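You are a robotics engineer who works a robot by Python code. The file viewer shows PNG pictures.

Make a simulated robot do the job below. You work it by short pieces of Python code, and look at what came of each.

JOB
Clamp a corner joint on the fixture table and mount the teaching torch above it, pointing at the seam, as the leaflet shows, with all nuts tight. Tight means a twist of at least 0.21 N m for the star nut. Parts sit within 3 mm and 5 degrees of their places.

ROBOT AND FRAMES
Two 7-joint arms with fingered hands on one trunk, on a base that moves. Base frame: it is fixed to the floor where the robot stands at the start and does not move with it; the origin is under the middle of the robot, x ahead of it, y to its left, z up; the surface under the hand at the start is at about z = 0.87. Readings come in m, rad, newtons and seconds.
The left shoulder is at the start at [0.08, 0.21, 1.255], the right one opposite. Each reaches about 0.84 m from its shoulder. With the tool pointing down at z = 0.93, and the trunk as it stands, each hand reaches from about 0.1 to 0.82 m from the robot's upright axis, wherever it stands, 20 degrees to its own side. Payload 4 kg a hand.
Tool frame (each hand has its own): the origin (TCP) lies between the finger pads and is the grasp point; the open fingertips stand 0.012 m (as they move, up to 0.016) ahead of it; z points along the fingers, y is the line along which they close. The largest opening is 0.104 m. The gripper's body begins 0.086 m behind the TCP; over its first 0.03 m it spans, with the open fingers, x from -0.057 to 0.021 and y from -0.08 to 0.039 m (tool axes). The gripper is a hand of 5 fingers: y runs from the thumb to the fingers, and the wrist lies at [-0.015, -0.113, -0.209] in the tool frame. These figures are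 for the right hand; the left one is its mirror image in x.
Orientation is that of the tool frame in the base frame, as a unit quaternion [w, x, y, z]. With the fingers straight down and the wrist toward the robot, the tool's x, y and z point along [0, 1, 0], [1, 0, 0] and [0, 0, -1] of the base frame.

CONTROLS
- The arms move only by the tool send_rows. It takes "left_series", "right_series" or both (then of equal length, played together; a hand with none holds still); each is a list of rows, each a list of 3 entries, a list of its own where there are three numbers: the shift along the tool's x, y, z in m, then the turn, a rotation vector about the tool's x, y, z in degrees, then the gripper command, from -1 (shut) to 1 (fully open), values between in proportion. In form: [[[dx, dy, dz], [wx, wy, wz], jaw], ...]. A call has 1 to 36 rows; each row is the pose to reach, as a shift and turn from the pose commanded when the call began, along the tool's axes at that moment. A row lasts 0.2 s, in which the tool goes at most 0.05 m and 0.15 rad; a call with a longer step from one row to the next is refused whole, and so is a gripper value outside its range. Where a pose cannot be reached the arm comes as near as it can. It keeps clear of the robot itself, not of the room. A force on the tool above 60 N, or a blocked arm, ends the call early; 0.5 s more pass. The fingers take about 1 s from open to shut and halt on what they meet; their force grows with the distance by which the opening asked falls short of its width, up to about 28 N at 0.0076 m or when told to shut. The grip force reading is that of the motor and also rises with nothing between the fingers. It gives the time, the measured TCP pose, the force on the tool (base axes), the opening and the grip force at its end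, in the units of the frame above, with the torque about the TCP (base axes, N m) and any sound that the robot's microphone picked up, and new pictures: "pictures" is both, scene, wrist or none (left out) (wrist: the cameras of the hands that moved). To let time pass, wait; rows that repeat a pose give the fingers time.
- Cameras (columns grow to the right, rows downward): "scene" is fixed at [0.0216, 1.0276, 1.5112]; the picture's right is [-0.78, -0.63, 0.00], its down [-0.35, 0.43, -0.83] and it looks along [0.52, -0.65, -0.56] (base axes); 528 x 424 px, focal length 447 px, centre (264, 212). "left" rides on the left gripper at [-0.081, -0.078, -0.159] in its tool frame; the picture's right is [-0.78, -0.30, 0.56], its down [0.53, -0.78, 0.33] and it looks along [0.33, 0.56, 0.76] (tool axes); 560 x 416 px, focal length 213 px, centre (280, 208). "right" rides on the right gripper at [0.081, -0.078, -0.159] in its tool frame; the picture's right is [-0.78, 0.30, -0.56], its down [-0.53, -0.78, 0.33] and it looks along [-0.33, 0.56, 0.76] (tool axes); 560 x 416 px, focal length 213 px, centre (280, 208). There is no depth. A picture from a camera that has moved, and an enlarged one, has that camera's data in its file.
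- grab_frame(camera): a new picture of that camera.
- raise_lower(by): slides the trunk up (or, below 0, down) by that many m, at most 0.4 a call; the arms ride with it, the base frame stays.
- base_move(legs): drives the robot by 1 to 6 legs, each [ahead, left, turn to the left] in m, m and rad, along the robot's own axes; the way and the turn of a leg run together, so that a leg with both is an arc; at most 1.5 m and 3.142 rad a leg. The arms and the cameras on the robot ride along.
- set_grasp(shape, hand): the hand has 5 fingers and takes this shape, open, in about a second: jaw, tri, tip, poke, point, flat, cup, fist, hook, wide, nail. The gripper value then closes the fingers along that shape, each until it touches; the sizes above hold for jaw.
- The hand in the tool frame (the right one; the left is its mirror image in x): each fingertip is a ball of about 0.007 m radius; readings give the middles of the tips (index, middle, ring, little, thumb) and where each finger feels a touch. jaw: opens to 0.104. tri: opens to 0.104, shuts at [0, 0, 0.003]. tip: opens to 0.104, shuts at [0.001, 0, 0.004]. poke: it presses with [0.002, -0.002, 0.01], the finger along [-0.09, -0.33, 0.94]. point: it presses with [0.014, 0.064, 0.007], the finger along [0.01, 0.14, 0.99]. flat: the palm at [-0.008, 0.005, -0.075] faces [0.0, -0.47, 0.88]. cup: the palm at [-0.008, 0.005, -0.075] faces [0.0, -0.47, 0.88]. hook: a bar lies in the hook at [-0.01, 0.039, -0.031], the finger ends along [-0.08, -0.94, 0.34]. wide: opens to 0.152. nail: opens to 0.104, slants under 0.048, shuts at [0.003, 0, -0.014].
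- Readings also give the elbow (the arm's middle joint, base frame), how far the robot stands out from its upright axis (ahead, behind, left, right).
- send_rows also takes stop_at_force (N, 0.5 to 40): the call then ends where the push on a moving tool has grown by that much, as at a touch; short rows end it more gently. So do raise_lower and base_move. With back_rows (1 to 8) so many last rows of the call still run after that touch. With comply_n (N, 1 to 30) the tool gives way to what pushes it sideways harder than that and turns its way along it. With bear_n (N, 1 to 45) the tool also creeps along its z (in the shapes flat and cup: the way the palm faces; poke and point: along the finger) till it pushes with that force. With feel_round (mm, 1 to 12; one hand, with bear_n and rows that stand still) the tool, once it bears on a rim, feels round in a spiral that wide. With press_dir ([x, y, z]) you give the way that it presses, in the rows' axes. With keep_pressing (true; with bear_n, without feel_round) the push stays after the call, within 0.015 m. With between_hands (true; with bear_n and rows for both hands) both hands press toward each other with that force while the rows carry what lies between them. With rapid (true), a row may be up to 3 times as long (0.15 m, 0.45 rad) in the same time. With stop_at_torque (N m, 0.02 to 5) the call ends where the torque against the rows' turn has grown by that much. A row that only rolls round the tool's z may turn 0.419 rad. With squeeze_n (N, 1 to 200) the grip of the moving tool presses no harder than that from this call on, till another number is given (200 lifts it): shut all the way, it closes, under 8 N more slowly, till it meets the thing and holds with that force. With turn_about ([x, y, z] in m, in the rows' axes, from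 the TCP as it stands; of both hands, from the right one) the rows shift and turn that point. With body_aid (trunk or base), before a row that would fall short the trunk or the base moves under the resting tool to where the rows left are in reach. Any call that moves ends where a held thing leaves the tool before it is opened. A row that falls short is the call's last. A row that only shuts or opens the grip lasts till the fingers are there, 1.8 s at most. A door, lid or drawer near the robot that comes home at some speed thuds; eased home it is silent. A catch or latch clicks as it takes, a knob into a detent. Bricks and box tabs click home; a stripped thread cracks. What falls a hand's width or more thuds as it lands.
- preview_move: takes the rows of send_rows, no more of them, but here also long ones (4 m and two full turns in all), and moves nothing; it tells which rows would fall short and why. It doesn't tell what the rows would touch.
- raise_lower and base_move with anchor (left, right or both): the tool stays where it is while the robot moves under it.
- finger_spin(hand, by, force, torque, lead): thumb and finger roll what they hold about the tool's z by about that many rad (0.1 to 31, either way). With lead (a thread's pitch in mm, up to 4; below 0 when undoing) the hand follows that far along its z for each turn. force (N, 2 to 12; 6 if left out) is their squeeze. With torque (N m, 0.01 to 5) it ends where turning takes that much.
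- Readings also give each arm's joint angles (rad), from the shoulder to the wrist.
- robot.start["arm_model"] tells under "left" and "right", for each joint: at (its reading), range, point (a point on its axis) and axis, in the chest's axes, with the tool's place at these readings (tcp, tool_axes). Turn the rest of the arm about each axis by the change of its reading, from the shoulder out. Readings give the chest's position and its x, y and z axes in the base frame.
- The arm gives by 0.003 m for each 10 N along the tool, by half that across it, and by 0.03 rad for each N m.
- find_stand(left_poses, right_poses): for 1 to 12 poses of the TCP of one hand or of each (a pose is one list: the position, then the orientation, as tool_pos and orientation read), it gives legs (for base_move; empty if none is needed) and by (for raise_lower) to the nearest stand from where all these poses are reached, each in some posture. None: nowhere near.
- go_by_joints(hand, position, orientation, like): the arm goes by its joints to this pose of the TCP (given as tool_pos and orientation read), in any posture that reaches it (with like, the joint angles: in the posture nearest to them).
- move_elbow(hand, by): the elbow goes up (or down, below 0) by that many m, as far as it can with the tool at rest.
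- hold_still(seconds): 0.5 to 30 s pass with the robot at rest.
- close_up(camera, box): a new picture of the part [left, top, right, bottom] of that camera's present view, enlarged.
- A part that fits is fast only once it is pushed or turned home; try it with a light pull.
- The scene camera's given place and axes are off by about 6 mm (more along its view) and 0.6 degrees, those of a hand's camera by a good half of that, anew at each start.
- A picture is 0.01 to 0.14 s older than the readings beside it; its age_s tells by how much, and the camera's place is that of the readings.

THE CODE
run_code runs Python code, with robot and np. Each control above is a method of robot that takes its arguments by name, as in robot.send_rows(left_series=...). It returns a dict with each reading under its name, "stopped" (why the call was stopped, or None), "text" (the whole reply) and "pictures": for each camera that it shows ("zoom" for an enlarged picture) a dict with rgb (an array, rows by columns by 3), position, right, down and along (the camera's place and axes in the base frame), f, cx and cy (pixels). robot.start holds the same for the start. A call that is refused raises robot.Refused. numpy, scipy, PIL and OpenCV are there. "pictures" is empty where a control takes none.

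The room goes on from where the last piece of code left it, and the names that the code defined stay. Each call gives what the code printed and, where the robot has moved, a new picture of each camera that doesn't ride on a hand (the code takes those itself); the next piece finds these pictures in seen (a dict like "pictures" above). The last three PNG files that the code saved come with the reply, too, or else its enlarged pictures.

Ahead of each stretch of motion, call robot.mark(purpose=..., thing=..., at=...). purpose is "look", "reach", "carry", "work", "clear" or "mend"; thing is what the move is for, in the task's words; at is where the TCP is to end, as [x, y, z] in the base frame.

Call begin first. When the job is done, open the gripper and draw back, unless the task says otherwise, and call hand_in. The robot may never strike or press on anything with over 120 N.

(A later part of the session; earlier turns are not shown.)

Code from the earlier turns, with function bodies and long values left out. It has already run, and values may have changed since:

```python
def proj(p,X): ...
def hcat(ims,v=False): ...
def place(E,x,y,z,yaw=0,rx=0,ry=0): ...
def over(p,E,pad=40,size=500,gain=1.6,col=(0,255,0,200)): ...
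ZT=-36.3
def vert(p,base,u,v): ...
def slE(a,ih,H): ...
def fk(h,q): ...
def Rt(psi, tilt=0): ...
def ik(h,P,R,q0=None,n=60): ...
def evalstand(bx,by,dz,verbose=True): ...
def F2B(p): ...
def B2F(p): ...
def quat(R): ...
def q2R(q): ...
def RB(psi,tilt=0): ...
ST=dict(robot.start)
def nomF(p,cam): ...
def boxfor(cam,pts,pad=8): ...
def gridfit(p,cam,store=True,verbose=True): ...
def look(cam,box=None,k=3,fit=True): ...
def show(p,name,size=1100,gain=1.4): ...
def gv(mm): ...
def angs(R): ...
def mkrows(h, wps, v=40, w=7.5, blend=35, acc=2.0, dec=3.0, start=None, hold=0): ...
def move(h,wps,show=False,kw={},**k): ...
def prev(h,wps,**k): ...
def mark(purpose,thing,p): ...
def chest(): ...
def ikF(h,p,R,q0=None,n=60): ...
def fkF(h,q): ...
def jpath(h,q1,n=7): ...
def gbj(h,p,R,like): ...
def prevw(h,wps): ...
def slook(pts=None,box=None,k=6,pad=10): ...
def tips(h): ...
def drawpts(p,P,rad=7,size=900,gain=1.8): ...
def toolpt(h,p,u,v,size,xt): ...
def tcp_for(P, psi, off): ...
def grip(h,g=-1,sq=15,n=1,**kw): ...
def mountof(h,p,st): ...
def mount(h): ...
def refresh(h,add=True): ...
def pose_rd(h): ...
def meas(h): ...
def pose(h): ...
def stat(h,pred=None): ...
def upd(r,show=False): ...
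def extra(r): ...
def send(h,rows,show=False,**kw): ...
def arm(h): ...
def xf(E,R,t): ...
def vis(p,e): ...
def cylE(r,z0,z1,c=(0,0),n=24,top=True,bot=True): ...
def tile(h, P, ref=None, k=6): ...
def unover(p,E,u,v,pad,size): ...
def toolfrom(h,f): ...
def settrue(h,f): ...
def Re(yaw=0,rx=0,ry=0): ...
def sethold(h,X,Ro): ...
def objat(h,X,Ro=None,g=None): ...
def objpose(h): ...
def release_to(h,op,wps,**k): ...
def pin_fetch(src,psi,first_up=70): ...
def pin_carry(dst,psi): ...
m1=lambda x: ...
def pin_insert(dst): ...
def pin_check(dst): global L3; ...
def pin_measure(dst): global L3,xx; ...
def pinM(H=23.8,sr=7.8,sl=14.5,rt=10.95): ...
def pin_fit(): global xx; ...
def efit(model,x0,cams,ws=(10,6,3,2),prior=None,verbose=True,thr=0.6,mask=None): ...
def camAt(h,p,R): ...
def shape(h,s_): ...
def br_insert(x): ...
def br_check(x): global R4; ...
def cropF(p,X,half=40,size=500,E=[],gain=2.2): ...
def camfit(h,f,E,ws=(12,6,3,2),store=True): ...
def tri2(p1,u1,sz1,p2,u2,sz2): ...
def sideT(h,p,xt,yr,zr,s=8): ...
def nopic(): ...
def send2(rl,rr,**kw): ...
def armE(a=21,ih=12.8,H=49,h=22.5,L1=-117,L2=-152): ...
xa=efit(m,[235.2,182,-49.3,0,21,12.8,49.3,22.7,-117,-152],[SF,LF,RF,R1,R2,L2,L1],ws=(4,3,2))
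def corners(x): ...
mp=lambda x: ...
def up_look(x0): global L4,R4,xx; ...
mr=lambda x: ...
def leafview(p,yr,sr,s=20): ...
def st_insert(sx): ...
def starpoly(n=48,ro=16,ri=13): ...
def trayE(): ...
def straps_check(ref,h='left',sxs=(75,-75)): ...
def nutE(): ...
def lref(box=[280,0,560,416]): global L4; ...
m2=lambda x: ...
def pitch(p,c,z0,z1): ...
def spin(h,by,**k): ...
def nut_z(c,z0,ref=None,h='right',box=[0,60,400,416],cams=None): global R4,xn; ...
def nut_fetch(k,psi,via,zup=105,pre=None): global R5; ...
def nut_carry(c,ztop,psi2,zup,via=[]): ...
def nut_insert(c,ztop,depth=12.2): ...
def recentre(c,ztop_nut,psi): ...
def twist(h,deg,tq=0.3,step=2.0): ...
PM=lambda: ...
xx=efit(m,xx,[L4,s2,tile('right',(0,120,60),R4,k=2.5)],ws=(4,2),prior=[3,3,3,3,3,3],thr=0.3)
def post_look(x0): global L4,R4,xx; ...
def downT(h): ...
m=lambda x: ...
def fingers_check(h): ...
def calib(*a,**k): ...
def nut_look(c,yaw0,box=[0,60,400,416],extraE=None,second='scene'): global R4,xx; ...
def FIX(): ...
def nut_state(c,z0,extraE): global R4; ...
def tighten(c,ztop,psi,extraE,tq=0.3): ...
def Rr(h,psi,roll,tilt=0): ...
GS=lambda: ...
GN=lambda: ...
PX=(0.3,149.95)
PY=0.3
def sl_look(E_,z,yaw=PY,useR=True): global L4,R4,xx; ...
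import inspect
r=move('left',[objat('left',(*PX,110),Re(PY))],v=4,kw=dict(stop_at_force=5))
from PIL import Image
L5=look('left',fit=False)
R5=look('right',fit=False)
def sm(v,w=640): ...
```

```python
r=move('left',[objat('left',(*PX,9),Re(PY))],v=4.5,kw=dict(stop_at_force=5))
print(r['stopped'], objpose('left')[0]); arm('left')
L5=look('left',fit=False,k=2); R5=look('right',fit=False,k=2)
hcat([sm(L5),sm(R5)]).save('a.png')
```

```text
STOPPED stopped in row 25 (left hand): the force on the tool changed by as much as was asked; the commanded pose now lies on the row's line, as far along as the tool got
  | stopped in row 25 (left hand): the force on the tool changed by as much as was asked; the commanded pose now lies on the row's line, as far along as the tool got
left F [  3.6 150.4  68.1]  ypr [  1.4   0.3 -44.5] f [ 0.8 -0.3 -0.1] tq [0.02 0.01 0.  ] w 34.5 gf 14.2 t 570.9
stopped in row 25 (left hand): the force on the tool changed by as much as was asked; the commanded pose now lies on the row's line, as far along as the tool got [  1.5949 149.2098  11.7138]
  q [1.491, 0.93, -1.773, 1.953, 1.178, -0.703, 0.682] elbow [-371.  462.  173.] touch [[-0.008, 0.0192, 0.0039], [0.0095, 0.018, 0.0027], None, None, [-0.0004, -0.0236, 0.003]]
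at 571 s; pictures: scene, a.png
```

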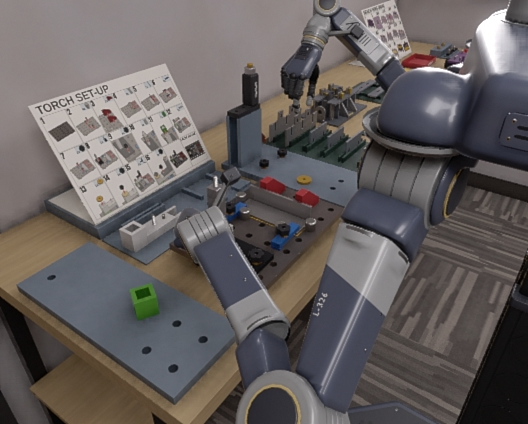

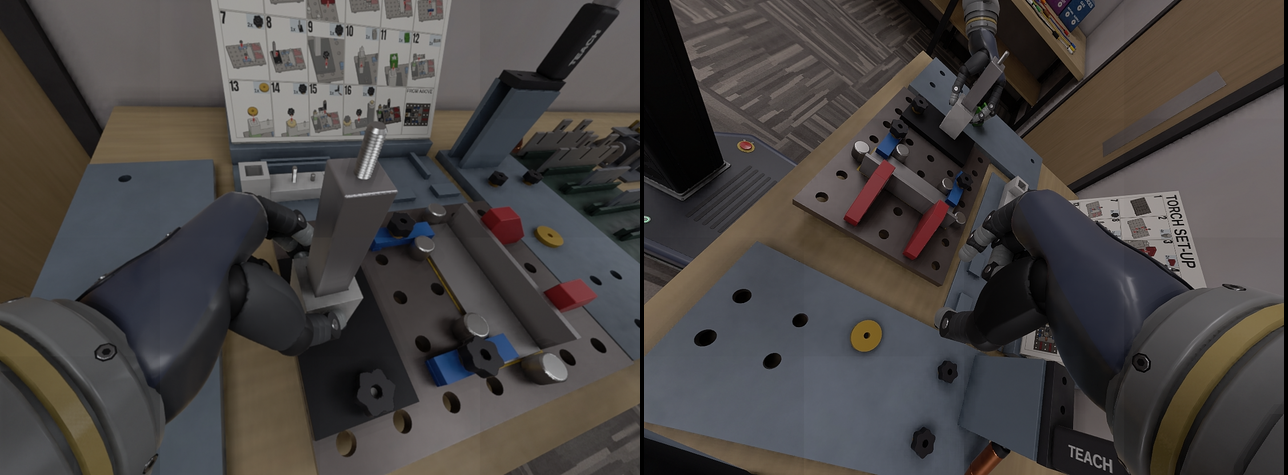

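```python
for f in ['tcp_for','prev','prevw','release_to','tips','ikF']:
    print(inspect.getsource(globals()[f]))
print(tips('left'))
Rg=Rr('left',-29.6,45); Pg=np.array([47.64,318.76,ZT+44.5-12.5])
Tg=Pg-Rg@np.array([0,-2.3,2.0]); print(Tg, Rg.round(3))
p,R=pose('left')
wps=[(p-R[:,2]*60,None,None),(np.array([20,290,110.]),Rr('left',-20,45),None),(Tg-Rg[:,2]*50,Rg,gv(64))]
print(wps)
print(prevw('left',wps))
nopic()
```

```text
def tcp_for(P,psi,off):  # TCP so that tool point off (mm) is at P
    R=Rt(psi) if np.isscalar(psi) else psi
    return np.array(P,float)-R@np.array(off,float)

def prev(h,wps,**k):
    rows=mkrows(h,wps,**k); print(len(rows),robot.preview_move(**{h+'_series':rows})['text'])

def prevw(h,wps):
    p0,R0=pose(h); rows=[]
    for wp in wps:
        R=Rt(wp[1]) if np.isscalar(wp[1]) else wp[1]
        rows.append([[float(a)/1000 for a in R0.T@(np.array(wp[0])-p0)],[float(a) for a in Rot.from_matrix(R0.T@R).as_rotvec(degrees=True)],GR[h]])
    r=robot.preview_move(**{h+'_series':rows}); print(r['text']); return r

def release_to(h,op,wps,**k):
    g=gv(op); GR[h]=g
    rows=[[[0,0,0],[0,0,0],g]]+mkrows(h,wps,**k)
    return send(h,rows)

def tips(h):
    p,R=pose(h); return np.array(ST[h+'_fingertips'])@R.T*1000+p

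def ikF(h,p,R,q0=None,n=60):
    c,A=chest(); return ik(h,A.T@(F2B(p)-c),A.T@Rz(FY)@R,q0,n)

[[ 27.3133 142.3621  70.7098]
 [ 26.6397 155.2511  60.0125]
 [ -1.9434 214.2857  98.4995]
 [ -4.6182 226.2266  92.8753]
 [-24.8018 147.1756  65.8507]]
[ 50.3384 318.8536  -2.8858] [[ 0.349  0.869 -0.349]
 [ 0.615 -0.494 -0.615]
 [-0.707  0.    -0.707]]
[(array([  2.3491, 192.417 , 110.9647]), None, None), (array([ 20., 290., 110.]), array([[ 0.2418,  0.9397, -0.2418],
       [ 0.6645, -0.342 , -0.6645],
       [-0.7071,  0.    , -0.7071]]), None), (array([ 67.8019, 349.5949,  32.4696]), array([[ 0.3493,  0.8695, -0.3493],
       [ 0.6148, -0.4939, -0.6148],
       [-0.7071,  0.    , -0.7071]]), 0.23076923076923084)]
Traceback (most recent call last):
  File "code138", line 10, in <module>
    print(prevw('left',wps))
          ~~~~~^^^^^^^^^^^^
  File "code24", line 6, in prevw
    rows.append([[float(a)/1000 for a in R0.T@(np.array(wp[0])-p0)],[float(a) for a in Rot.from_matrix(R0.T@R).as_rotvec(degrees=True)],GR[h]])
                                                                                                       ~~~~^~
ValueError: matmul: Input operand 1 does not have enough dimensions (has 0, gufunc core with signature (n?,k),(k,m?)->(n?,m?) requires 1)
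at 571 s; pictures: none, as the robot has not moved
```

```python
p,R=pose('left')
Th=Tg+np.array([0,0,38])-Rg[:,2]*8
wps=[(p-R[:,2]*55,R,gv(60)),(np.array([35,280,85.]),Rr('left',-22,45),gv(62)),(Th,Rg,gv(62))]
prevw('left',wps+[(Tg,Rg)])
mark('clear','grey sleeve',p-R[:,2]*55)
g=gv(58); r=send('left',[[[0,0,0],[0,0,0],g]])
mark('reach','green sleeve',Tg)
r=move('left',wps,v=30,blend=30); arm('left')
L4=look('left',box=[186,60,560,416]); L4=camfit('left',L4,FIX()+trayE(),ws=(6,3,2),store=False)
cams=[tile('left',np.array([47.64,318.76,ZT+30]),L4,k=3.3), slook([np.array([47.64,318.76,ZT+22])])]
m=lambda x: place(GN(),x[0],x[1],ZT,x[2])
xg=efit(m,[47.64,318.76,-29.6],cams,ws=(10,5,3,2),prior=[3,3,4]); hcat([over(c,m(xg),size=480,gain=1.5) for c in cams]+[sm(look('left',fit=False,k=1),480)]).save('a.png')
```

```text
every row is in reach
left fingertips at the last pose, as now bent (base frame): [[0.607, 0.67, 0.907], [0.612, 0.682, 0.895], [0.614, 0.748, 0.933], [0.617, 0.76, 0.928], [0.563, 0.698, 0.901]]
left F [  3.5 150.5  67.7] inn [-0.2  0.2 -0.9] ypr [  1.5   0.3 -44.5] f [ 0.   0.1 -0. ] tq [ 0.02 -0.    0.  ] w 58.5 gf 0.1 t 572.4
left F [ 53.2 324.3  40.8] inn [0.1 1.1 0. ] ypr [-29.7   0.1 -45. ] f [-0.2  0.1 -0.5] tq [-0.02  0.02  0.01] w 61.6 gf 0.1 t 574.8
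  q [1.084, 1.105, -1.333, 0.86, 2.051, -1.449, -0.628] elbow [-263.  463.  208.] touch None
gridfit left 7 res 0.06 dpos [ 0.72 -0.14 -0.03] drot [-0.8  2.3 -0.4]
[ 0.75 -0.33 -0.34 -0.03  0.1  -0.14] med px 0.38 n 500
[ 46.81 319.09 -29.5 ] med px 0.28 n 150
at 575 s; pictures: scene, a.png
```

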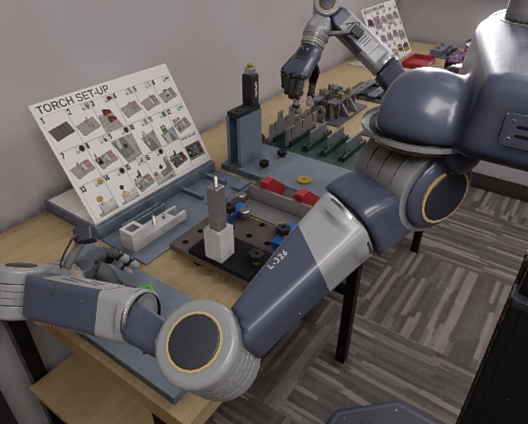

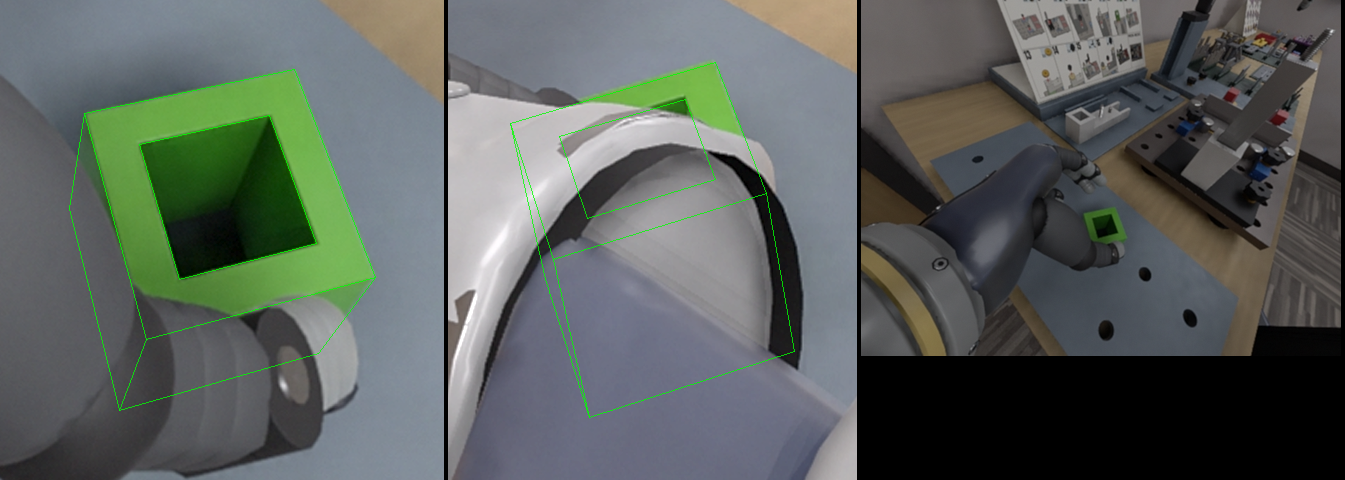

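```python
settrue('left',L4)
Rg=Rr('left',xg[2],45); Pg=np.array([xg[0],xg[1],ZT+44.5-12.5]); Tg=Pg-Rg@np.array([0,-2.3,2.0])
r=move('left',[(Tg,Rg,None)],v=5,kw=dict(stop_at_force=6)); arm('left')
if not r['stopped']:
    r=grip('left',-1,14); arm('left')
    L5=look('left',fit=False,k=2); sm(L5,800).save('a.png')
```

```text
true [ 52.7 324.9  41.5] shift [-0.5  0.6  0.7] [-29.75   0.28 -45.02]
left F [ 50.6 319.   -2.8] inn [ 2.1 -0.3  0.1] ypr [-29.4   0.1 -45. ] f [-0.4  0.5 -1.2] tq [ 0.02 -0.03 -0.02] w 61.6 gf 0.1 t 577.4
  q [1.061, 1.042, -1.358, 0.796, 2.039, -1.407, -0.709] elbow [-261.  453.  193.] touch None
left F [ 50.5 318.8  -3.4] inn [-0.2 -0.4 -1.2] ypr [-29.3   0.1 -45. ] f [-0.  -0.1  0. ] tq [0.02 0.01 0.01] w 34.1 gf 14.7 t 579.3
  q [1.063, 1.04, -1.358, 0.794, 2.037, -1.407, -0.71] elbow [-264.  454.  192.] touch [[-0.0092, 0.0192, 0.0039], [0.0085, 0.0197, 0.0039], None, None, [-0.0003, -0.0232, 0.0032]]
at 579 s; pictures: scene, a.png
```

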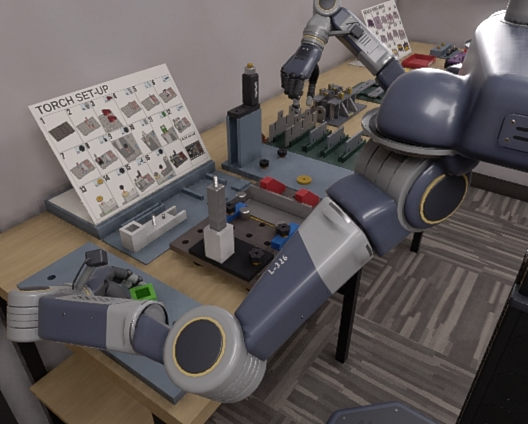

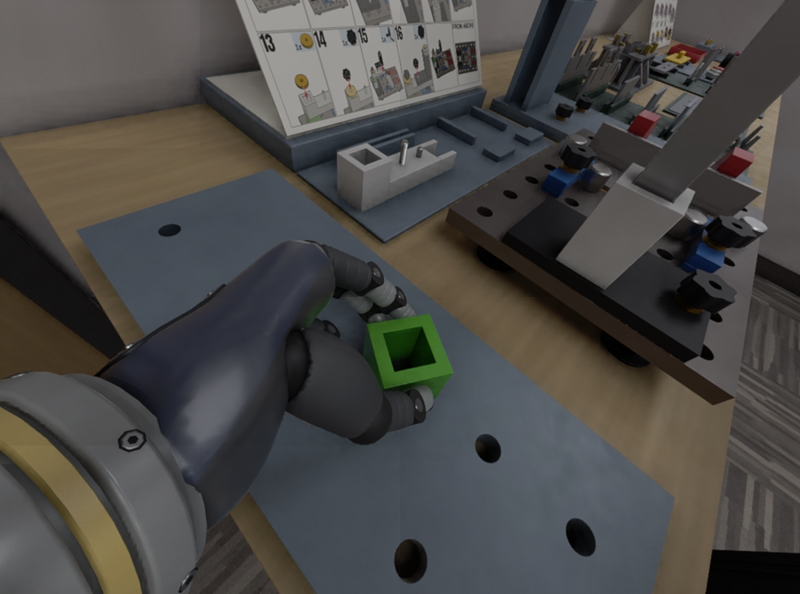

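```python
sethold('left',[xg[0],xg[1],ZT],Re(xg[2]))
mark('carry','green sleeve',objat('left',(*PX,81.5),Re(PY))[0])
wps=[objat('left',(xg[0],xg[1],30),Re(xg[2])),objat('left',(25,250,200),Re(-10)),objat('left',(*PX,222),Re(PY)),objat('left',(*PX,184),Re(PY))]
prevw('left',wps)
r=move('left',wps,v=30,blend=[30,40,14],dec=4); arm('left')
sl_look(GN(),184); print(xx)
```

```text
in hand [22.15 -3.38 24.33] axis [-0.708  0.002 -0.707]
every row is in reach
left fingertips at the last pose, as now bent (base frame): [[0.579, 0.509, 1.127], [0.578, 0.521, 1.115], [0.542, 0.577, 1.149], [0.54, 0.588, 1.145], [0.526, 0.512, 1.121]]
left F [  3.3 151.4 216.7] inn [-0.6 -0.3 -0.3] ypr [  0.4   0.2 -45. ] f [ 0.3  0.5 -1.6] tq [-0.02  0.02  0.02] w 34.4 gf 14.1 t 583.1
  q [1.367, 1.489, -1.487, 2.073, 1.588, -0.709, 0.962] elbow [-331.  516.  321.] touch [[-0.009, 0.0194, 0.0043], [0.0095, 0.0188, 0.0041], None, None, [0.0, -0.0224, 0.003]]
gridfit left 10 res 0.04 dpos [1.06 0.61 0.1 ] drot [-0.2  1.9  1.6]
[ 0.41  0.11 -0.79 -0.1   0.07 -0.03] med px 0.28 n 402
true [  3.1 150.8 217.6] shift [-0.2 -0.6  0.9] [  0.44   0.27 -44.9 ]
[ -0.1059 149.3375 184.7117]
gridfit right 12 res 0.03 dpos [-2.27  0.15 -0.04] drot [ 0.2  0.2 -0.5]
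[-0.33  0.06  0.09 -0.02 -0.07 -0.03] med px 0.11 n 574
[  1.03 149.27 184.55  -0.28  -0.26  -0.39] med px 0.35 n 378
[  1.0286 149.2745 184.5463  -0.2801  -0.2615  -0.3908]
at 583 s; pictures: scene, a.png
```

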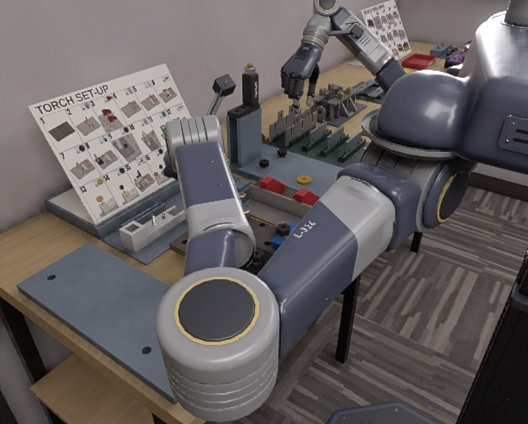

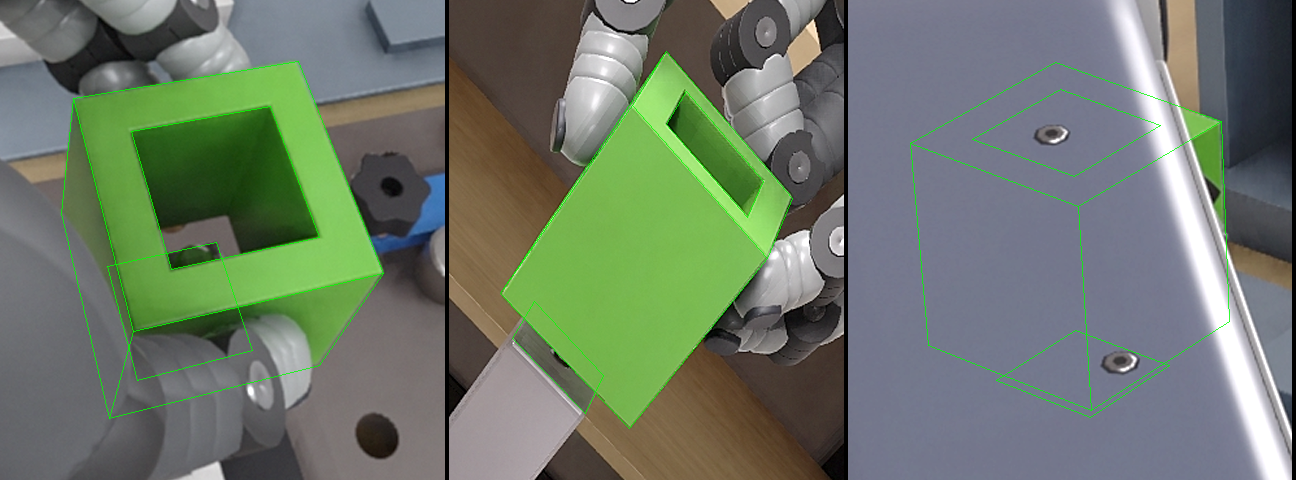

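```python
sethold('left',xx[:3],Re(*xx[3:6]))
r=move('left',[objat('left',(*PX,181),Re(PY)),objat('left',(*PX,78),Re(PY))],v=4.2,blend=1.5,kw=dict(stop_at_force=5))
print(objpose('left')[0]); arm('left')
L5=look('left',fit=False,k=2); R5=look('right',fit=False,k=2)
hcat([sm(L5),sm(R5)]).save('a.png')
```

```text
in hand [22.22 -2.24 24.51] axis [-0.703 -0.002 -0.712]
STOPPED stopped in row 28 (left hand): the force on the tool changed by as much as was asked; the commanded pose now lies on the row's line, as far along as the tool got
  | stopped in row 28 (left hand): the force on the tool changed by as much as was asked; the commanded pose now lies on the row's line, as far along as the tool got
left F [  2.3 150.2 113.8]  ypr [  0.9  -0.1 -44.6] f [-0.4 -0.8  0.8] tq [0.01 0.01 0.04] w 34.9 gf 14.6 t 589.2
[  0.0341 148.7275  80.7854]
  q [1.396, 1.274, -1.787, 2.018, 1.314, -0.548, 0.894] elbow [-339.  505.  268.] touch [[-0.0092, 0.0193, 0.0042], [0.0093, 0.019, 0.0037], None, None, [-0.0001, -0.0226, 0.003]]
at 589 s; pictures: scene, a.png
```

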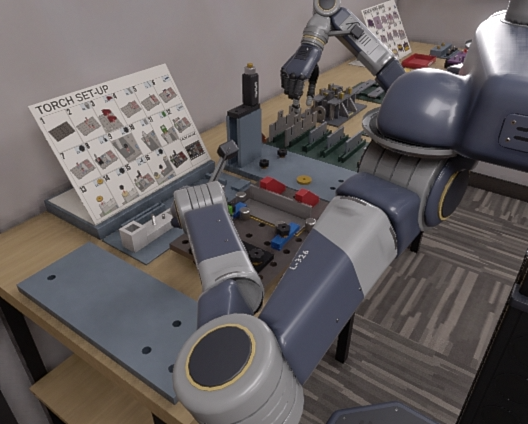

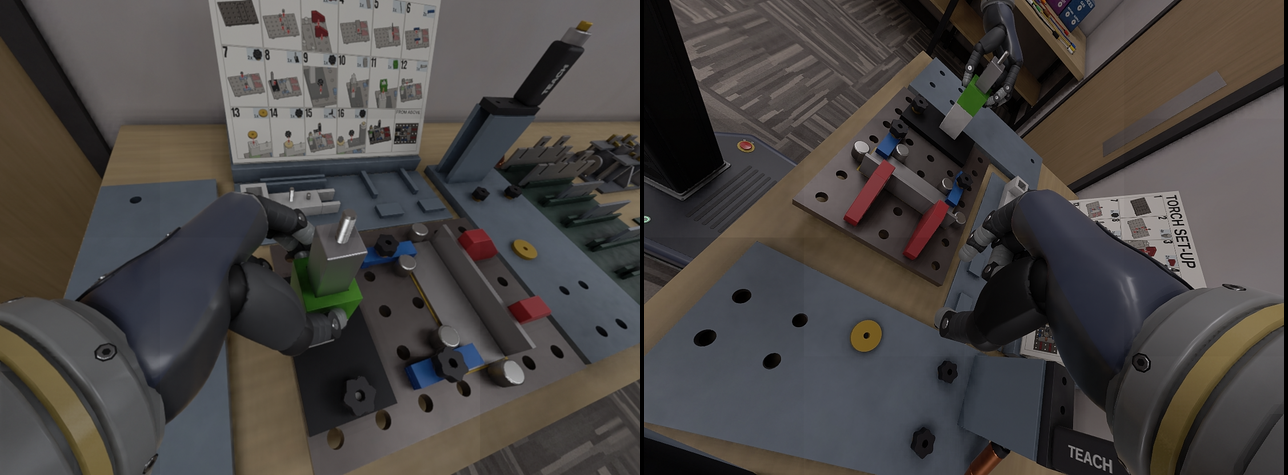

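```python
print(xa)
c,A=chest(); print(c,A.round(3))
for h,roll in (('right',0),('right',5),('left',0),('left',-15),('left',-25)):
    R_=Rr(h,0,roll)
    for P in ((235.6,131,-34),(235.6,131,60),(0.3,100,235),(0.3,100,141)):
        print(h,roll,P,ikF(h,np.array(P,float),R_))
nopic()
```

```text
[ 235.6176  181.9418  -49.361     0.0064   20.9182   12.7133   49.3642   22.6705 -116.6753 -151.4844]
[0.1123 0.3441 1.2548] [[ 0.998 -0.068  0.002]
 [ 0.068  0.998  0.   ]
 [-0.002 -0.     1.   ]]
right 0 (235.6, 131, -34) (array([-0.6007,  1.3194, -0.6473,  0.0349,  0.1792, -0.7503,  0.8216]), np.float64(0.14356037688549217), np.float64(0.0), array([ 0.3173, -0.0468, -0.0748]))
right 0 (235.6, 131, 60) (array([-0.5129,  1.3556, -0.6345,  0.2046,  0.1869, -1.0188,  0.7641]), np.float64(7.136122230585771e-12), np.float64(0.16964330321372503), array([ 0.3359, -0.0802, -0.0792]))
right 0 (0.3, 100, 235) (array([-0.0345,  1.8099, -1.4621,  1.56  ,  1.1595, -1.6867,  1.5418]), np.float64(1.5533446865127047e-16), np.float64(0.32046623141847874), array([ 0.3699, -0.2219,  0.0694]))
right 0 (0.3, 100, 141) (array([-0.0327,  1.5944, -1.5841,  1.6125,  0.9491, -1.6036,  1.6353]), np.float64(3.5286956315437657e-16), np.float64(0.4035357359815217), array([ 0.3779, -0.2222,  0.0078]))
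right 5 (235.6, 131, -34) (array([-0.5638,  1.3001, -0.6125,  0.0349,  0.2255, -0.6865,  0.7923]), np.float64(0.06051420426135031), np.float64(0.0), array([ 0.3243, -0.0679, -0.0935]))
right 5 (235.6, 131, 60) (array([-0.4437,  1.287 , -0.6209,  0.3548,  0.226 , -1.029 ,  0.7742]), np.float64(1.5931498222585488e-14), np.float64(0.3198914292963729), array([ 0.3387, -0.1007, -0.099 ]))
right 5 (0.3, 100, 235) (array([ 0.0238,  1.7735, -1.4198,  1.6188,  1.1307, -1.6433,  1.5798]), np.float64(3.2775506945627415e-16), np.float64(0.3638631278593054), array([ 0.3713, -0.2389,  0.0579]))
right 5 (0.3, 100, 141) (array([ 0.0279,  1.5347, -1.5362,  1.6696,  0.8878, -1.5731,  1.6526]), np.float64(2.2170996889948326e-16), np.float64(0.4340446263904856), array([ 0.3767, -0.2403, -0.0111]))
left 0 (235.6, 131, -34) (array([ 0.1487,  0.8837, -0.7024,  0.8689,  0.2649, -1.014 ,  0.4404]), np.float64(3.901728807585913e-16), np.float64(0.8340172096754368), array([ 0.2958,  0.2539, -0.2009]))
left 0 (235.6, 131, 60) (array([ 0.2114,  1.0271, -0.7803,  1.0176,  0.386 , -1.2365,  0.4703]), np.float64(6.734854837105345e-16), np.float64(0.7706719733679268), array([ 0.3188,  0.2742, -0.1661]))
left 0 (0.3, 100, 235) (array([ 0.6494,  1.7765, -1.3032,  1.9874,  1.2362, -1.5869,  1.3365]), np.float64(2.2090293106589122e-16), np.float64(0.38768004141848067), array([0.3005, 0.4014, 0.0575]))
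left 0 (0.3, 100, 141) (array([ 0.6463,  1.5645, -1.5565,  2.0487,  0.9332, -1.4827,  1.4297]), np.float64(2.8436270656522227e-16), np.float64(0.5169362357817859), array([ 0.305 ,  0.4045, -0.0008]))
left -15 (235.6, 131, -34) (array([ 0.0314,  0.9314, -0.7517,  0.7878,  0.0418, -1.1098,  0.5199]), np.float64(4.2847433714731557e-16), np.float64(0.7528669621581273), array([ 0.3094,  0.2291, -0.1896]))
left -15 (235.6, 131, 60) (array([ 0.0906,  1.0614, -0.8062,  0.9473,  0.1688, -1.3322,  0.4753]), np.float64(3.844018738937848e-16), np.float64(0.6749536740390811), array([ 0.3307,  0.2456, -0.1572]))
left -15 (0.3, 100, 235) (array([ 0.4564,  1.8948, -1.4276,  1.901 ,  1.2445, -1.7379,  1.32  ]), np.float64(5.532322405928505e-16), np.float64(0.26921346733366525), array([0.3247, 0.3512, 0.0941]))
left -15 (0.3, 100, 141) (array([ 0.4239,  1.7116, -1.6692,  1.9552,  1.0057, -1.6339,  1.4605]), np.float64(6.782508943082443e-16), np.float64(0.37321249157855596), array([0.3397, 0.348 , 0.0454]))
left -25 (235.6, 131, -34) (array([-0.0631,  0.9655, -0.7703,  0.688 , -0.092 , -1.1608,  0.5523]), np.float64(2.6583861985928955e-16), np.float64(0.653070679865129), array([ 0.3168,  0.207 , -0.1814]))
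left -25 (235.6, 131, 60) (array([-0.0072,  1.0699, -0.7855,  0.871 ,  0.0036, -1.3807,  0.4518]), np.float64(6.446515046585516e-16), np.float64(0.6264235372035893), array([ 0.3343,  0.2204, -0.1553]))
left -25 (0.3, 100, 235) (array([ 0.3224,  1.9542, -1.5387,  1.8365,  1.2528, -1.8216,  1.2958]), np.float64(2.184012445696707e-16), np.float64(0.1855478410190301), array([0.3351, 0.3149, 0.1129]))
left -25 (0.3, 100, 141) (array([-1.1725,  0.7174,  0.68  ,  1.8771, -1.0705, -1.7059, -0.2122]), np.float64(2.357126990660757e-16), np.float64(0.3012067703679613), array([ 0.1383,  0.0324, -0.2358]))
at 589 s; pictures: n.png
```

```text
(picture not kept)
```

```python
L4=look('left',box=[186,60,560,416]); L4=camfit('left',L4,FIX(),ws=(6,3,2),store=False)
c1=tile('left',np.array([245,125,-30.]),L4,k=4); c2=slook([np.array([235,200,-30.]),np.array([235,20,-30.]),np.array([300,120,-30.])])
E=place(armE(*xa[4:]),*xa[:4])
hcat([over(c,E,size=640,gain=1.5) for c in (c1,c2)]).save('a.png')
```

```text
gridfit left 11 res 0.03 dpos [ 0.41  1.25 -0.12] drot [ 0.2  0.4 -0. ]
[-0.05 -0.07 -0.03 -0.02 -0.06 -0.02] med px 0.27 n 462
at 589 s; pictures: a.png
```

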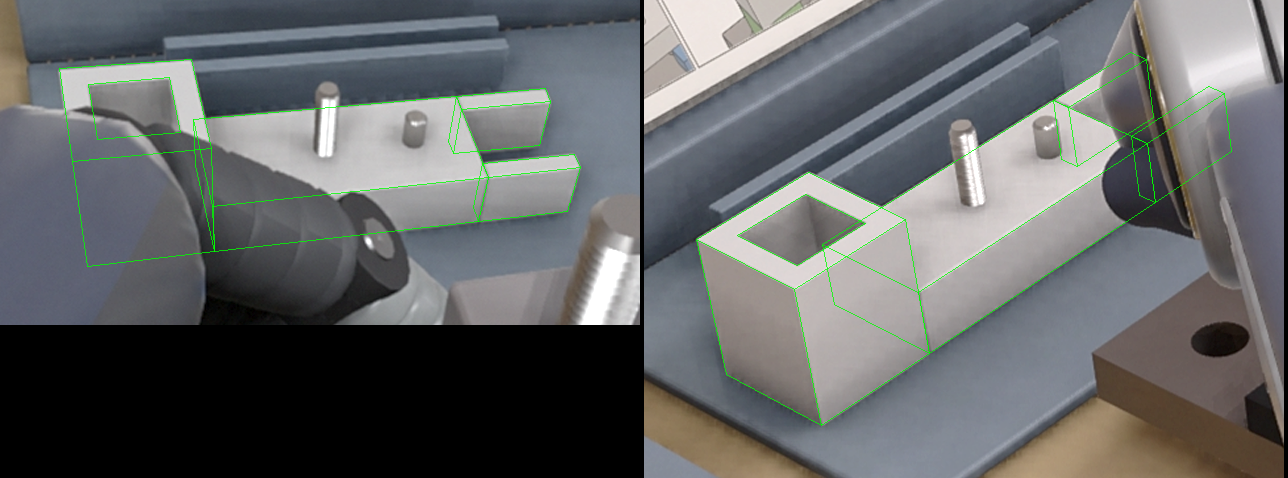

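```python
from scipy.optimize import least_squares
print(c1['rgb'].shape,c2['rgb'].shape)
def tri2(obs,x0=(250,100,-30)):
    f=lambda P: np.concatenate([proj(c,np.array(P)/1000)-np.array(u) for c,u in obs])
    s=least_squares(f,x0); return s.x.round(1),s.fun.round(1)
hcat([Image.fromarray(np.clip(c['rgb']*1.5,0,255).astype('uint8')) for c in (c1,c2)]).save('a.png')
```

```text
(416, 560, 3) (426, 528, 3)
at 589 s; pictures: a.png
```

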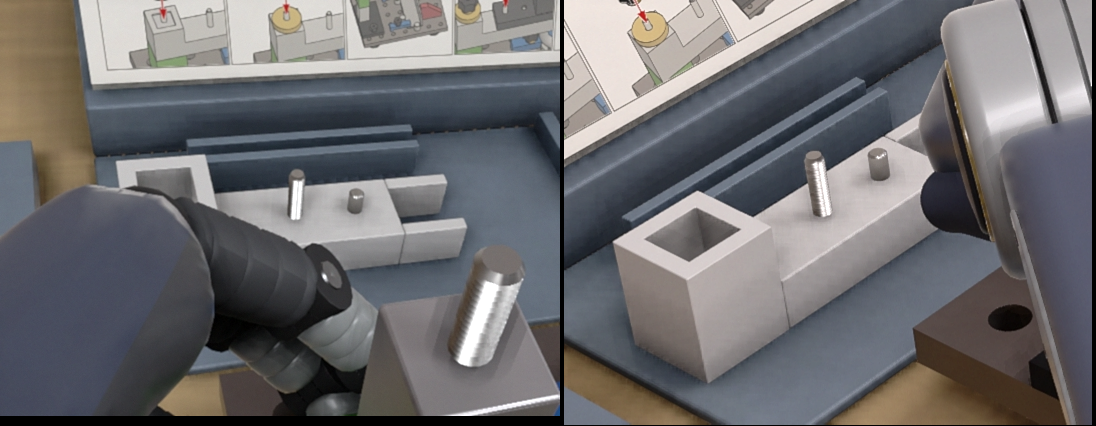

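```python
print('near rail, near top corner',tri2([(c1,(418,147)),(c2,(888-564,95))]))
print('far rail, near top corner',tri2([(c1,(412,130.5)),(c2,(866-564,83))]))
print('far rail left end',tri2([(c1,(187,146)),(c2,(629-564,224))]))
print('stud top',tri2([(c1,(297,174)),(c2,(813-564,156))]))
print('pin top',tri2([(c1,(356.5,194)),(c2,(878-564,153.5))]))
nopic()
```

```text
near rail, near top corner (array([284.8,  36. , -31.5]), array([ 0.2,  0.9, -0.4, -0.5]))
far rail, near top corner (array([298.1,  35.9, -30.3]), array([ 0.1,  0.8, -0.4, -0.5]))
far rail left end (array([300.1, 165.2, -31.5]), array([ 0. ,  0.3, -0.1, -0.2]))
stud top (array([235.4, 119.7,   1.8]), array([-0.1, -0.4,  0.2,  0.2]))
pin top (array([234. ,  88.1, -13.9]), array([-0.1, -0.3,  0.2,  0.2]))
at 589 s; pictures: n.png
```

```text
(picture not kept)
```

```python
arm('right')
q0=np.array(ST['right_joints']) if 'right_joints' in ST else None
print([k for k in ST.keys()])
for dz in (0,40,60,80,100,130):
    for roll in (0,4):
        q,e,mg,el=ikF('right',np.array([237,131,-35+dz],float),Rr('right',0,roll))
        print(dz,roll,q.round(2),round(e,4),round(mg,2))
prevw('right',[((237,131,70),Rt(0)),((237,131,-35),Rt(0))])
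nopic()
```

```text
  q [0.714, 1.21, -0.653, 1.211, 1.489, -2.012, -1.136] elbow [-171. -391.  228.] touch None
['stopped', 'text', 't', 'left_tool_pos', 'left_orientation', 'left_force', 'left_wrist_torque', 'left_grip_width', 'left_gripper_force', 'left_shape', 'left_fingertips', 'left_joint angles', 'left_elbow', 'right_tool_pos', 'right_orientation', 'right_force', 'right_wrist_torque', 'right_grip_width', 'right_gripper_force', 'right_shape', 'right_fingertips', 'right_joint angles', 'right_elbow', 'trunk travel left (down, up)', 'robot x, y, heading', 'stands out', 'chest position', 'chest axes', 'pictures', 'arm_model', "right joints allow a turn about the tool's z of", "left joints allow a turn about the tool's z of", 'stopped in row 5 (right hand)', 'fingers rolled', 'strokes', 'stopped in row 10 (right hand)', 'stopped in row 13 (left hand)', 'stopped in row 6 (left hand)', 'stopped in row 12 (right hand)', 'stopped in row 25 (left hand)', 'left_touch', 'stopped in row 28 (left hand)']
0 0 [-0.61  1.33 -0.64  0.03  0.18 -0.74  0.82] 0.1491 0.0
0 4 [-0.54  1.27 -0.63  0.04  0.2  -0.75  0.82] 0.1304 0.01
40 0 [-0.59  1.37 -0.64  0.03  0.19 -0.81  0.78] 0.0579 0.0
40 4 [-0.52  1.29 -0.62  0.12  0.21 -0.84  0.79] 0.0 0.09
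60 0 [-0.57  1.37 -0.64  0.03  0.19 -0.88  0.77] 0.0058 0.0
60 4 [-0.49  1.29 -0.62  0.21  0.21 -0.92  0.78] 0.0 0.18
80 0 [-0.53  1.36 -0.63  0.13  0.19 -0.96  0.77] 0.0 0.1
80 4 [-0.47  1.3  -0.62  0.28  0.21 -0.98  0.78] 0.0 0.24
100 0 [-0.52  1.37 -0.63  0.19  0.19 -1.02  0.76] 0.0 0.16
100 4 [-0.46  1.31 -0.62  0.32  0.22 -1.03  0.77] 0.0 0.29
130 0 [-0.5   1.4  -0.63  0.25  0.2  -1.09  0.74] 0.0 0.21
130 4 [-0.45  1.34 -0.62  0.36  0.23 -1.1   0.75] 0.0 0.33
right hand would fall short: row 2 (row 2: joint 4 at its end (1 is at the shoulder); short by 0.035 m and 0.0 rad; the last pose is in reach with the trunk moved by -0.05 m; with body_aid the robot looks for a place from which the rows are in reach)
right fingertips at the last pose, as now bent (base frame): [[0.814, 0.516, 0.869], [0.784, 0.506, 0.92], [0.781, 0.489, 0.928], [0.781, 0.477, 0.934], [0.757, 0.512, 0.87]]
at 589 s; pictures: scene, n.png
```

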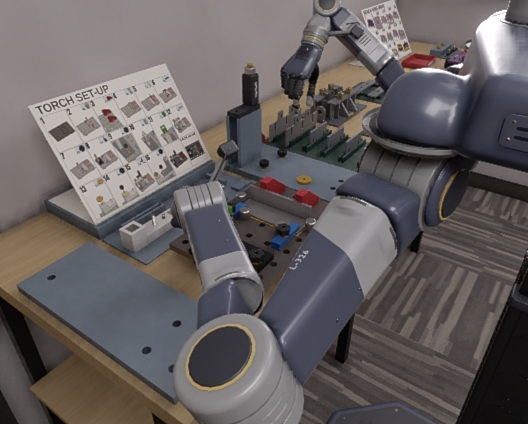

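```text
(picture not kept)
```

```python
print(ST['trunk travel left (down, up)'])
p,R=pose('left')
mark('clear','green sleeve',(0,285,160))
r=send('left',[[[0,0,0],[0,0,0],gv(58)]])
r=move('left',[(p-R[:,2]*50,R,None),((0,285,160),R,None)],v=28,blend=25)
Ra=Rr('right',0,2); Ta=np.array([237,131.5,-35.5])
mark('reach','arm',Ta)
shape('right','tri')
wps=[((150,-40,185),Rt(35),gv(70)),(Ta+[0,0,160],Ra,gv(54))]
prev('right',wps,v=38,blend=80)
r=move('right',wps,v=38,blend=80); arm('right')
```

```text
[-0.63, 0.21]
left F [  2.4 150.6 113.6] inn [ 0.1  0.9 -0.5] ypr [  0.9  -0.1 -44.6] f [ 0.3 -0.2  0.3] tq [-0.   -0.02  0.  ] w 58.8 gf 0.0 t 590.8
left F [ -0.2 285.4 160.2] inn [-0.4  0.7  0.4] ypr [  0.9  -0.1 -44.6] f [ 0.5  0.3 -0.1] tq [ 0.02 -0.04 -0.02] w 58.8 gf 0.1 t 592.8
right F [  53.5 -251.1  199.9] inn [-0.1  0.3  0.1] ypr [89.5 -0.2  0. ] f [0.2 0.3 0.2] tq [ 0.01  0.01 -0.02] w 97.3 gf 0.0 t 593.7
[[0.008, 0.0579, 0.0028], [-0.0086, 0.0552, 0.0037], [-0.0258, -0.0067, -0.0556], [-0.0365, -0.0081, -0.0611], [-0.0003, -0.0589, 0.0023]]
15 every row is in reach
right fingertips at the last pose, as now bent (base frame): [[0.844, 0.527, 1.029], [0.845, 0.51, 1.028], [0.782, 0.487, 1.087], [0.781, 0.475, 1.093], [0.728, 0.51, 1.03]]
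right F [236.1 132.5 124.8] inn [-1.8  1.9  0.5] ypr [ 0.  -0.   2.1] f [0.3 0.4 0.1] tq [ 0.01 -0.01  0.01] w 54.3 gf 0.1 t 597.3
  q [-0.394, 1.449, -1.038, 0.393, 0.604, -1.154, 0.817] elbow [ -90. -103.  300.] touch None
at 597 s; pictures: scene
```

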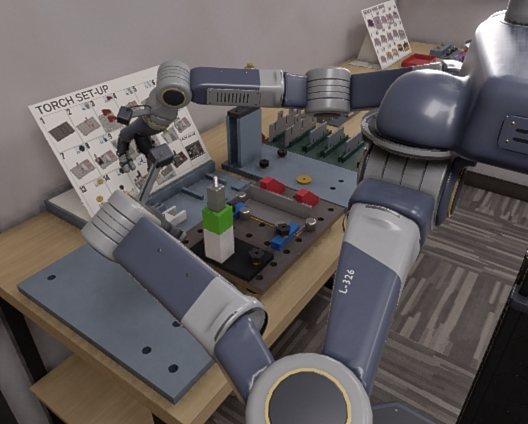

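```python
def trunk(by,**kw):
    r=upd(robot.raise_lower(by=by,**kw))
    for h in('left','right'): stat(h); arm(h)
    print(ST['trunk travel left (down, up)']); return r
r=trunk(-0.1)
R4=look('right'); R4=camfit('right',R4,FIX()+place(armE(*xa[4:]),*xa[:4]),ws=(6,3,2),store=False)
E=place(armE(*xa[4:]),*xa[:4])
c1=tile('right',np.array([235,150,-20.]),R4,k=3)
hcat([sm(R4,600),over(c1,E,size=600,gain=1.5)]).save('a.png')
```

```text
left F [ -0.1 286.3  61.9]  ypr [  0.9  -0.  -44.7] f [-0.7 -0.1  0.2] tq [-0.03  0.    0.03] w 58.8 gf 0.0 t 599.0
  q [1.637, 1.307, -1.539, 1.813, 1.937, -0.881, 0.248] elbow [-409.  507.  167.] touch None
right F [236.3 132.9  24.6]  ypr [0.  0.1 2.2] f [-0.3  0.4 -0.3] tq [0.   0.03 0.  ] w 54.3 gf 0.1 t 599.0
  q [-0.389, 1.457, -1.082, 0.391, 0.644, -1.147, 0.822] elbow [ -92. -103.  203.] touch None
[-0.53, 0.31]
gridfit: too few 0
[ 0.63  0.36  0.23 -0.01 -0.05  0.04] med px 0.15 n 286
at 599 s; pictures: scene, a.png
```

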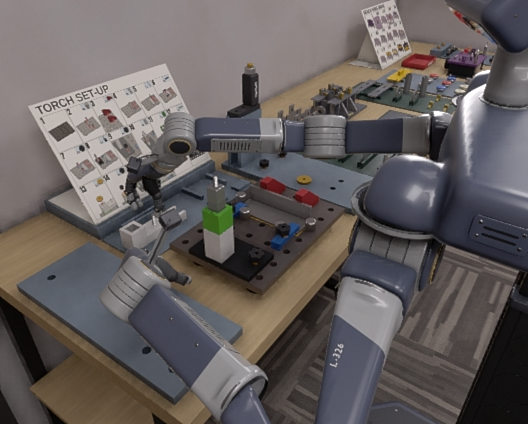

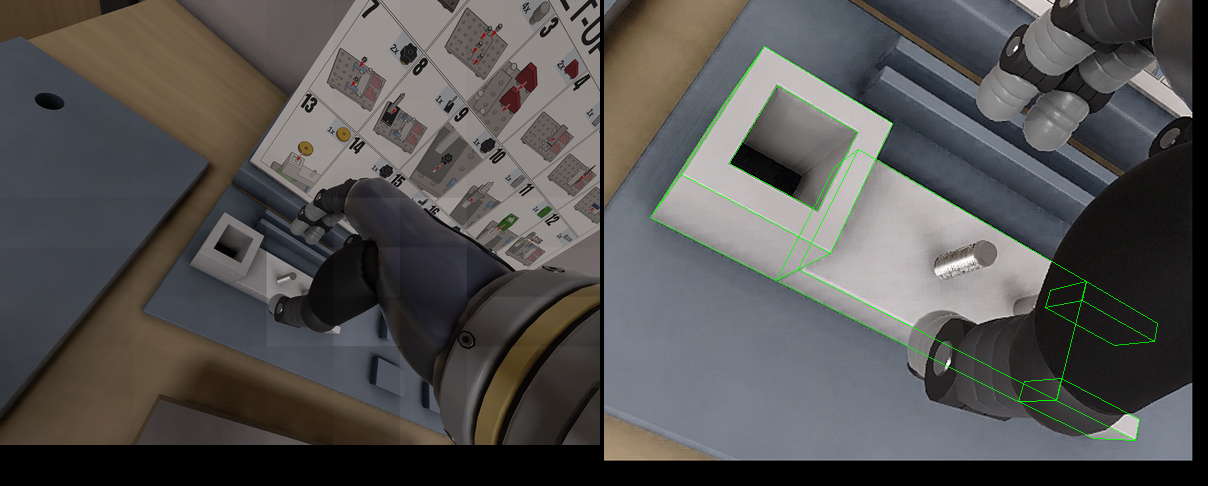

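```python
settrue('right',R4)
r=move('right',[(Ta+[0,0,45],Ra,None),(Ta,Ra,None)],v=4.5,blend=5,kw=dict(stop_at_force=5)); arm('right')
print(tips('right').round(1))
if not r['stopped']:
    r=grip('right',-1,18); arm('right')
R4=look('right',k=2,fit=False); L5=look('left',k=2,fit=False)
hcat([sm(R4,640),sm(L5,640)]).save('a.png')
```

```text
true [235.5 132.8  24.9] shift [-0.8 -0.1  0.3] [ 0.   -0.03  2.13]
STOPPED stopped in row 16 (right hand): the force on the tool changed by as much as was asked; the commanded pose now lies on the row's line, as far along as the tool got
  | stopped in row 16 (right hand): the force on the tool changed by as much as was asked; the commanded pose now lies on the row's line, as far along as the tool got
right F [237.5 132.2 -31.5]  ypr [0.2 0.7 2. ] f [-1.5  0.3  2.3] tq [-0.03 -0.12  0.  ] w 53.9 gf 0.0 t 603.0
  q [-0.41, 1.368, -1.087, 0.34, 0.597, -1.03, 0.853] elbow [ -99. -100.  176.] touch [None, [-0.0088, 0.0477, -0.0008], None, None, None]
[[271.  142.  -34.8]
 [271.9 123.6 -35.6]
 [230.1 105.7  23.1]
 [228.8  93.6  28.2]
 [202.6 132.8 -35. ]]
at 603 s; pictures: scene, a.png
```

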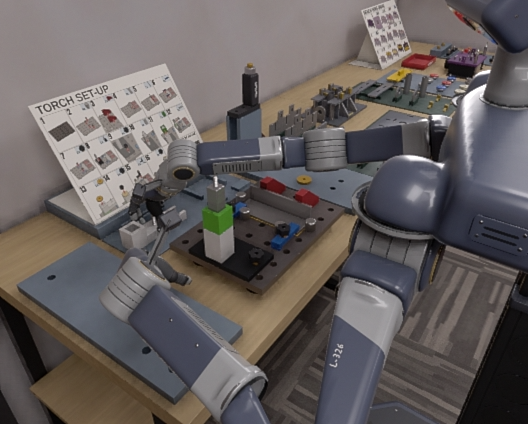

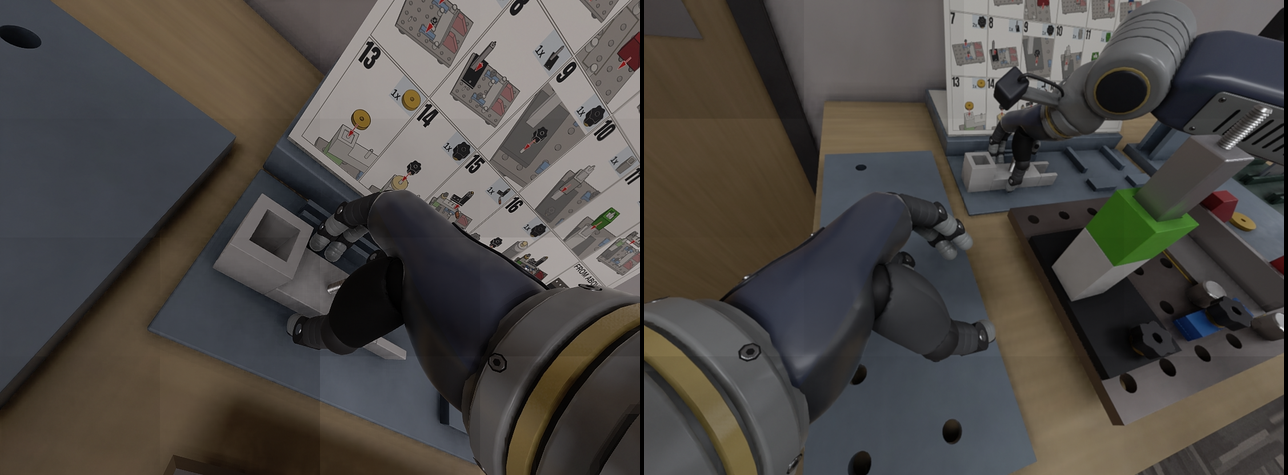

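```python
r=grip('right',-1,18); arm('right'); print(tips('right').round(1))
R4=look('right',box=[93,139,373,416],fit=False)
c1=tile('right',np.array([235,160,-20.]),R4,k=3.5)
m=lambda x: place(armE(*xa[4:]),*x[:6])
X0=np.array([*xa[:4],0,0])
xr=efit(m,X0,[c1],ws=(12,6,3,2),prior=[3,3,1,3,1,1])
hcat([over(c1,m(xr),size=600,gain=1.5)]).save('a.png')
```

```text
right F [237.  132.7 -32.7] inn [-1.   0.9 -2.4] ypr [0.1 0.3 2. ] f [-0.1 -0.   0.6] tq [ 0.03 -0.    0.  ] w 37.1 gf 17.8 t 604.2
  q [-0.419, 1.372, -1.079, 0.319, 0.609, -1.03, 0.838] elbow [-99. -98. 176.] touch [[0.0089, 0.0199, 0.0045], [-0.0092, 0.0194, 0.004], None, None, [-0.0001, -0.0218, 0.0026]]
[[261.5 141.5 -36.4]
 [261.2 123.1 -36.6]
 [229.9 105.8  24.4]
 [228.5  93.9  31.5]
 [209.6 133.5 -35.6]]
[234.43 182.83 -48.78   0.04  -0.03  -0.03] med px 0.17 n 319
at 604 s; pictures: scene, a.png
```

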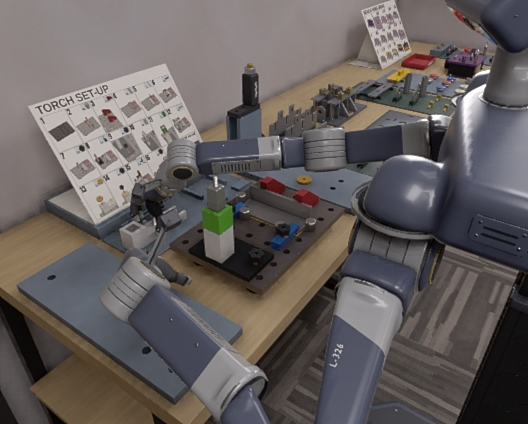

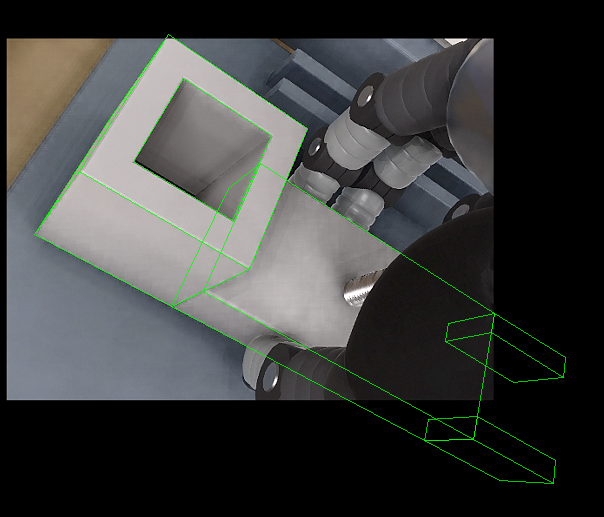

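```python
sethold('right',[235.3,182.3,-49.3],Re(0))
mark('carry','arm',objat('right',(*PX,126),Re(PY))[0])
r=trunk(0.2)
X,Ro=objpose('right')
R4=look('right',box=[93,139,373,416],fit=False)
c1=tile('right',X+[0,-20,30],R4,k=3.5)
xr=efit(m,[*X,0,0,0],[c1],ws=(16,10,6,3,2),prior=[3,3,2,4,4,4])
hcat([over(c1,m(xr),size=600,gain=1.5)]).save('a.png')
```

```text
in hand [49.04 -1.62 18.3 ] axis [ 0.035  0.005 -0.999]
left F [  0.3 287.9 260.3]  ypr [  0.9  -0.  -44.7] f [-0.1  0.  -0.1] tq [ 0.03 -0.01 -0.01] w 58.8 gf 0.1 t 607.1
  q [1.641, 1.307, -1.539, 1.815, 1.937, -0.881, 0.248] elbow [-408.  508.  367.] touch None
right F [238.3 132.8 166.7]  ypr [ 0.2 -0.1  2.1] f [-0.2 -0.6 -5.1] tq [-0.   -0.01  0.02] w 35.5 gf 17.7 t 607.1
  q [-0.412, 1.372, -1.075, 0.33, 0.604, -1.035, 0.838] elbow [-97. -99. 380.] touch [[0.0088, 0.0191, 0.004], [-0.0094, 0.0197, 0.0037], None, None, [-0.0001, -0.023, 0.0027]]
[-0.73, 0.11]
[235.96 182.75 152.27  -0.61  -0.82  -0.24] med px 0.26 n 243
at 607 s; pictures: scene, a.png
```

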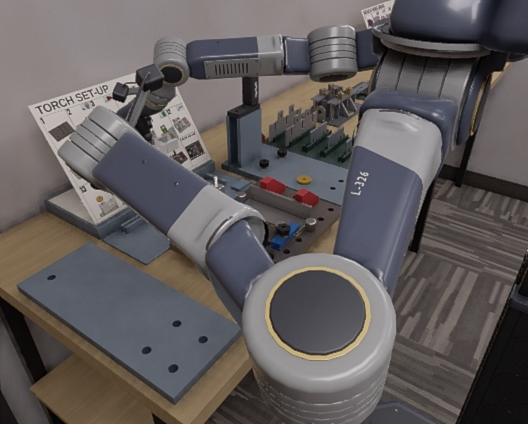

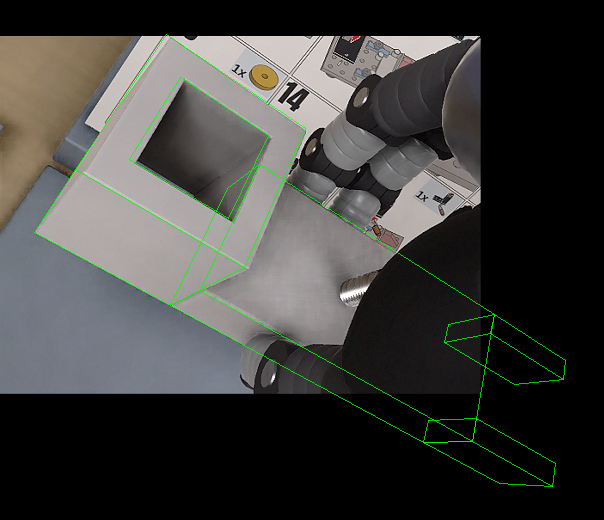

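```python
L4=look('left',box=[186,60,560,416]); L4=camfit('left',L4,FIX(),ws=(6,3,2),store=False)
c2=tile('left',X+[0,-60,20],L4,k=4)
armS=lambda: armE(*xa[4:])+place(cylE(4,22.7,51),0,-63,0,0) if False else armE(*xa[4:])
xr=efit(m,[*X,0,0,0],[c1,c2],ws=(24,16,10,6,3,2),prior=[4,4,4,6,6,6])
hcat([over(c,m(xr),size=600,gain=1.5) for c in (c1,c2)]).save('a.png')
```

```text
gridfit left 10 res 0.04 dpos [ 0.37 -1.55  1.12] drot [0.8 2.8 1.2]
[ 0.34 -0.05 -0.43 -0.04  0.02 -0.05] med px 0.27 n 494
[236.08 182.9  151.95  -0.17   0.85  -0.22] med px 0.35 n 587
at 607 s; pictures: a.png
```

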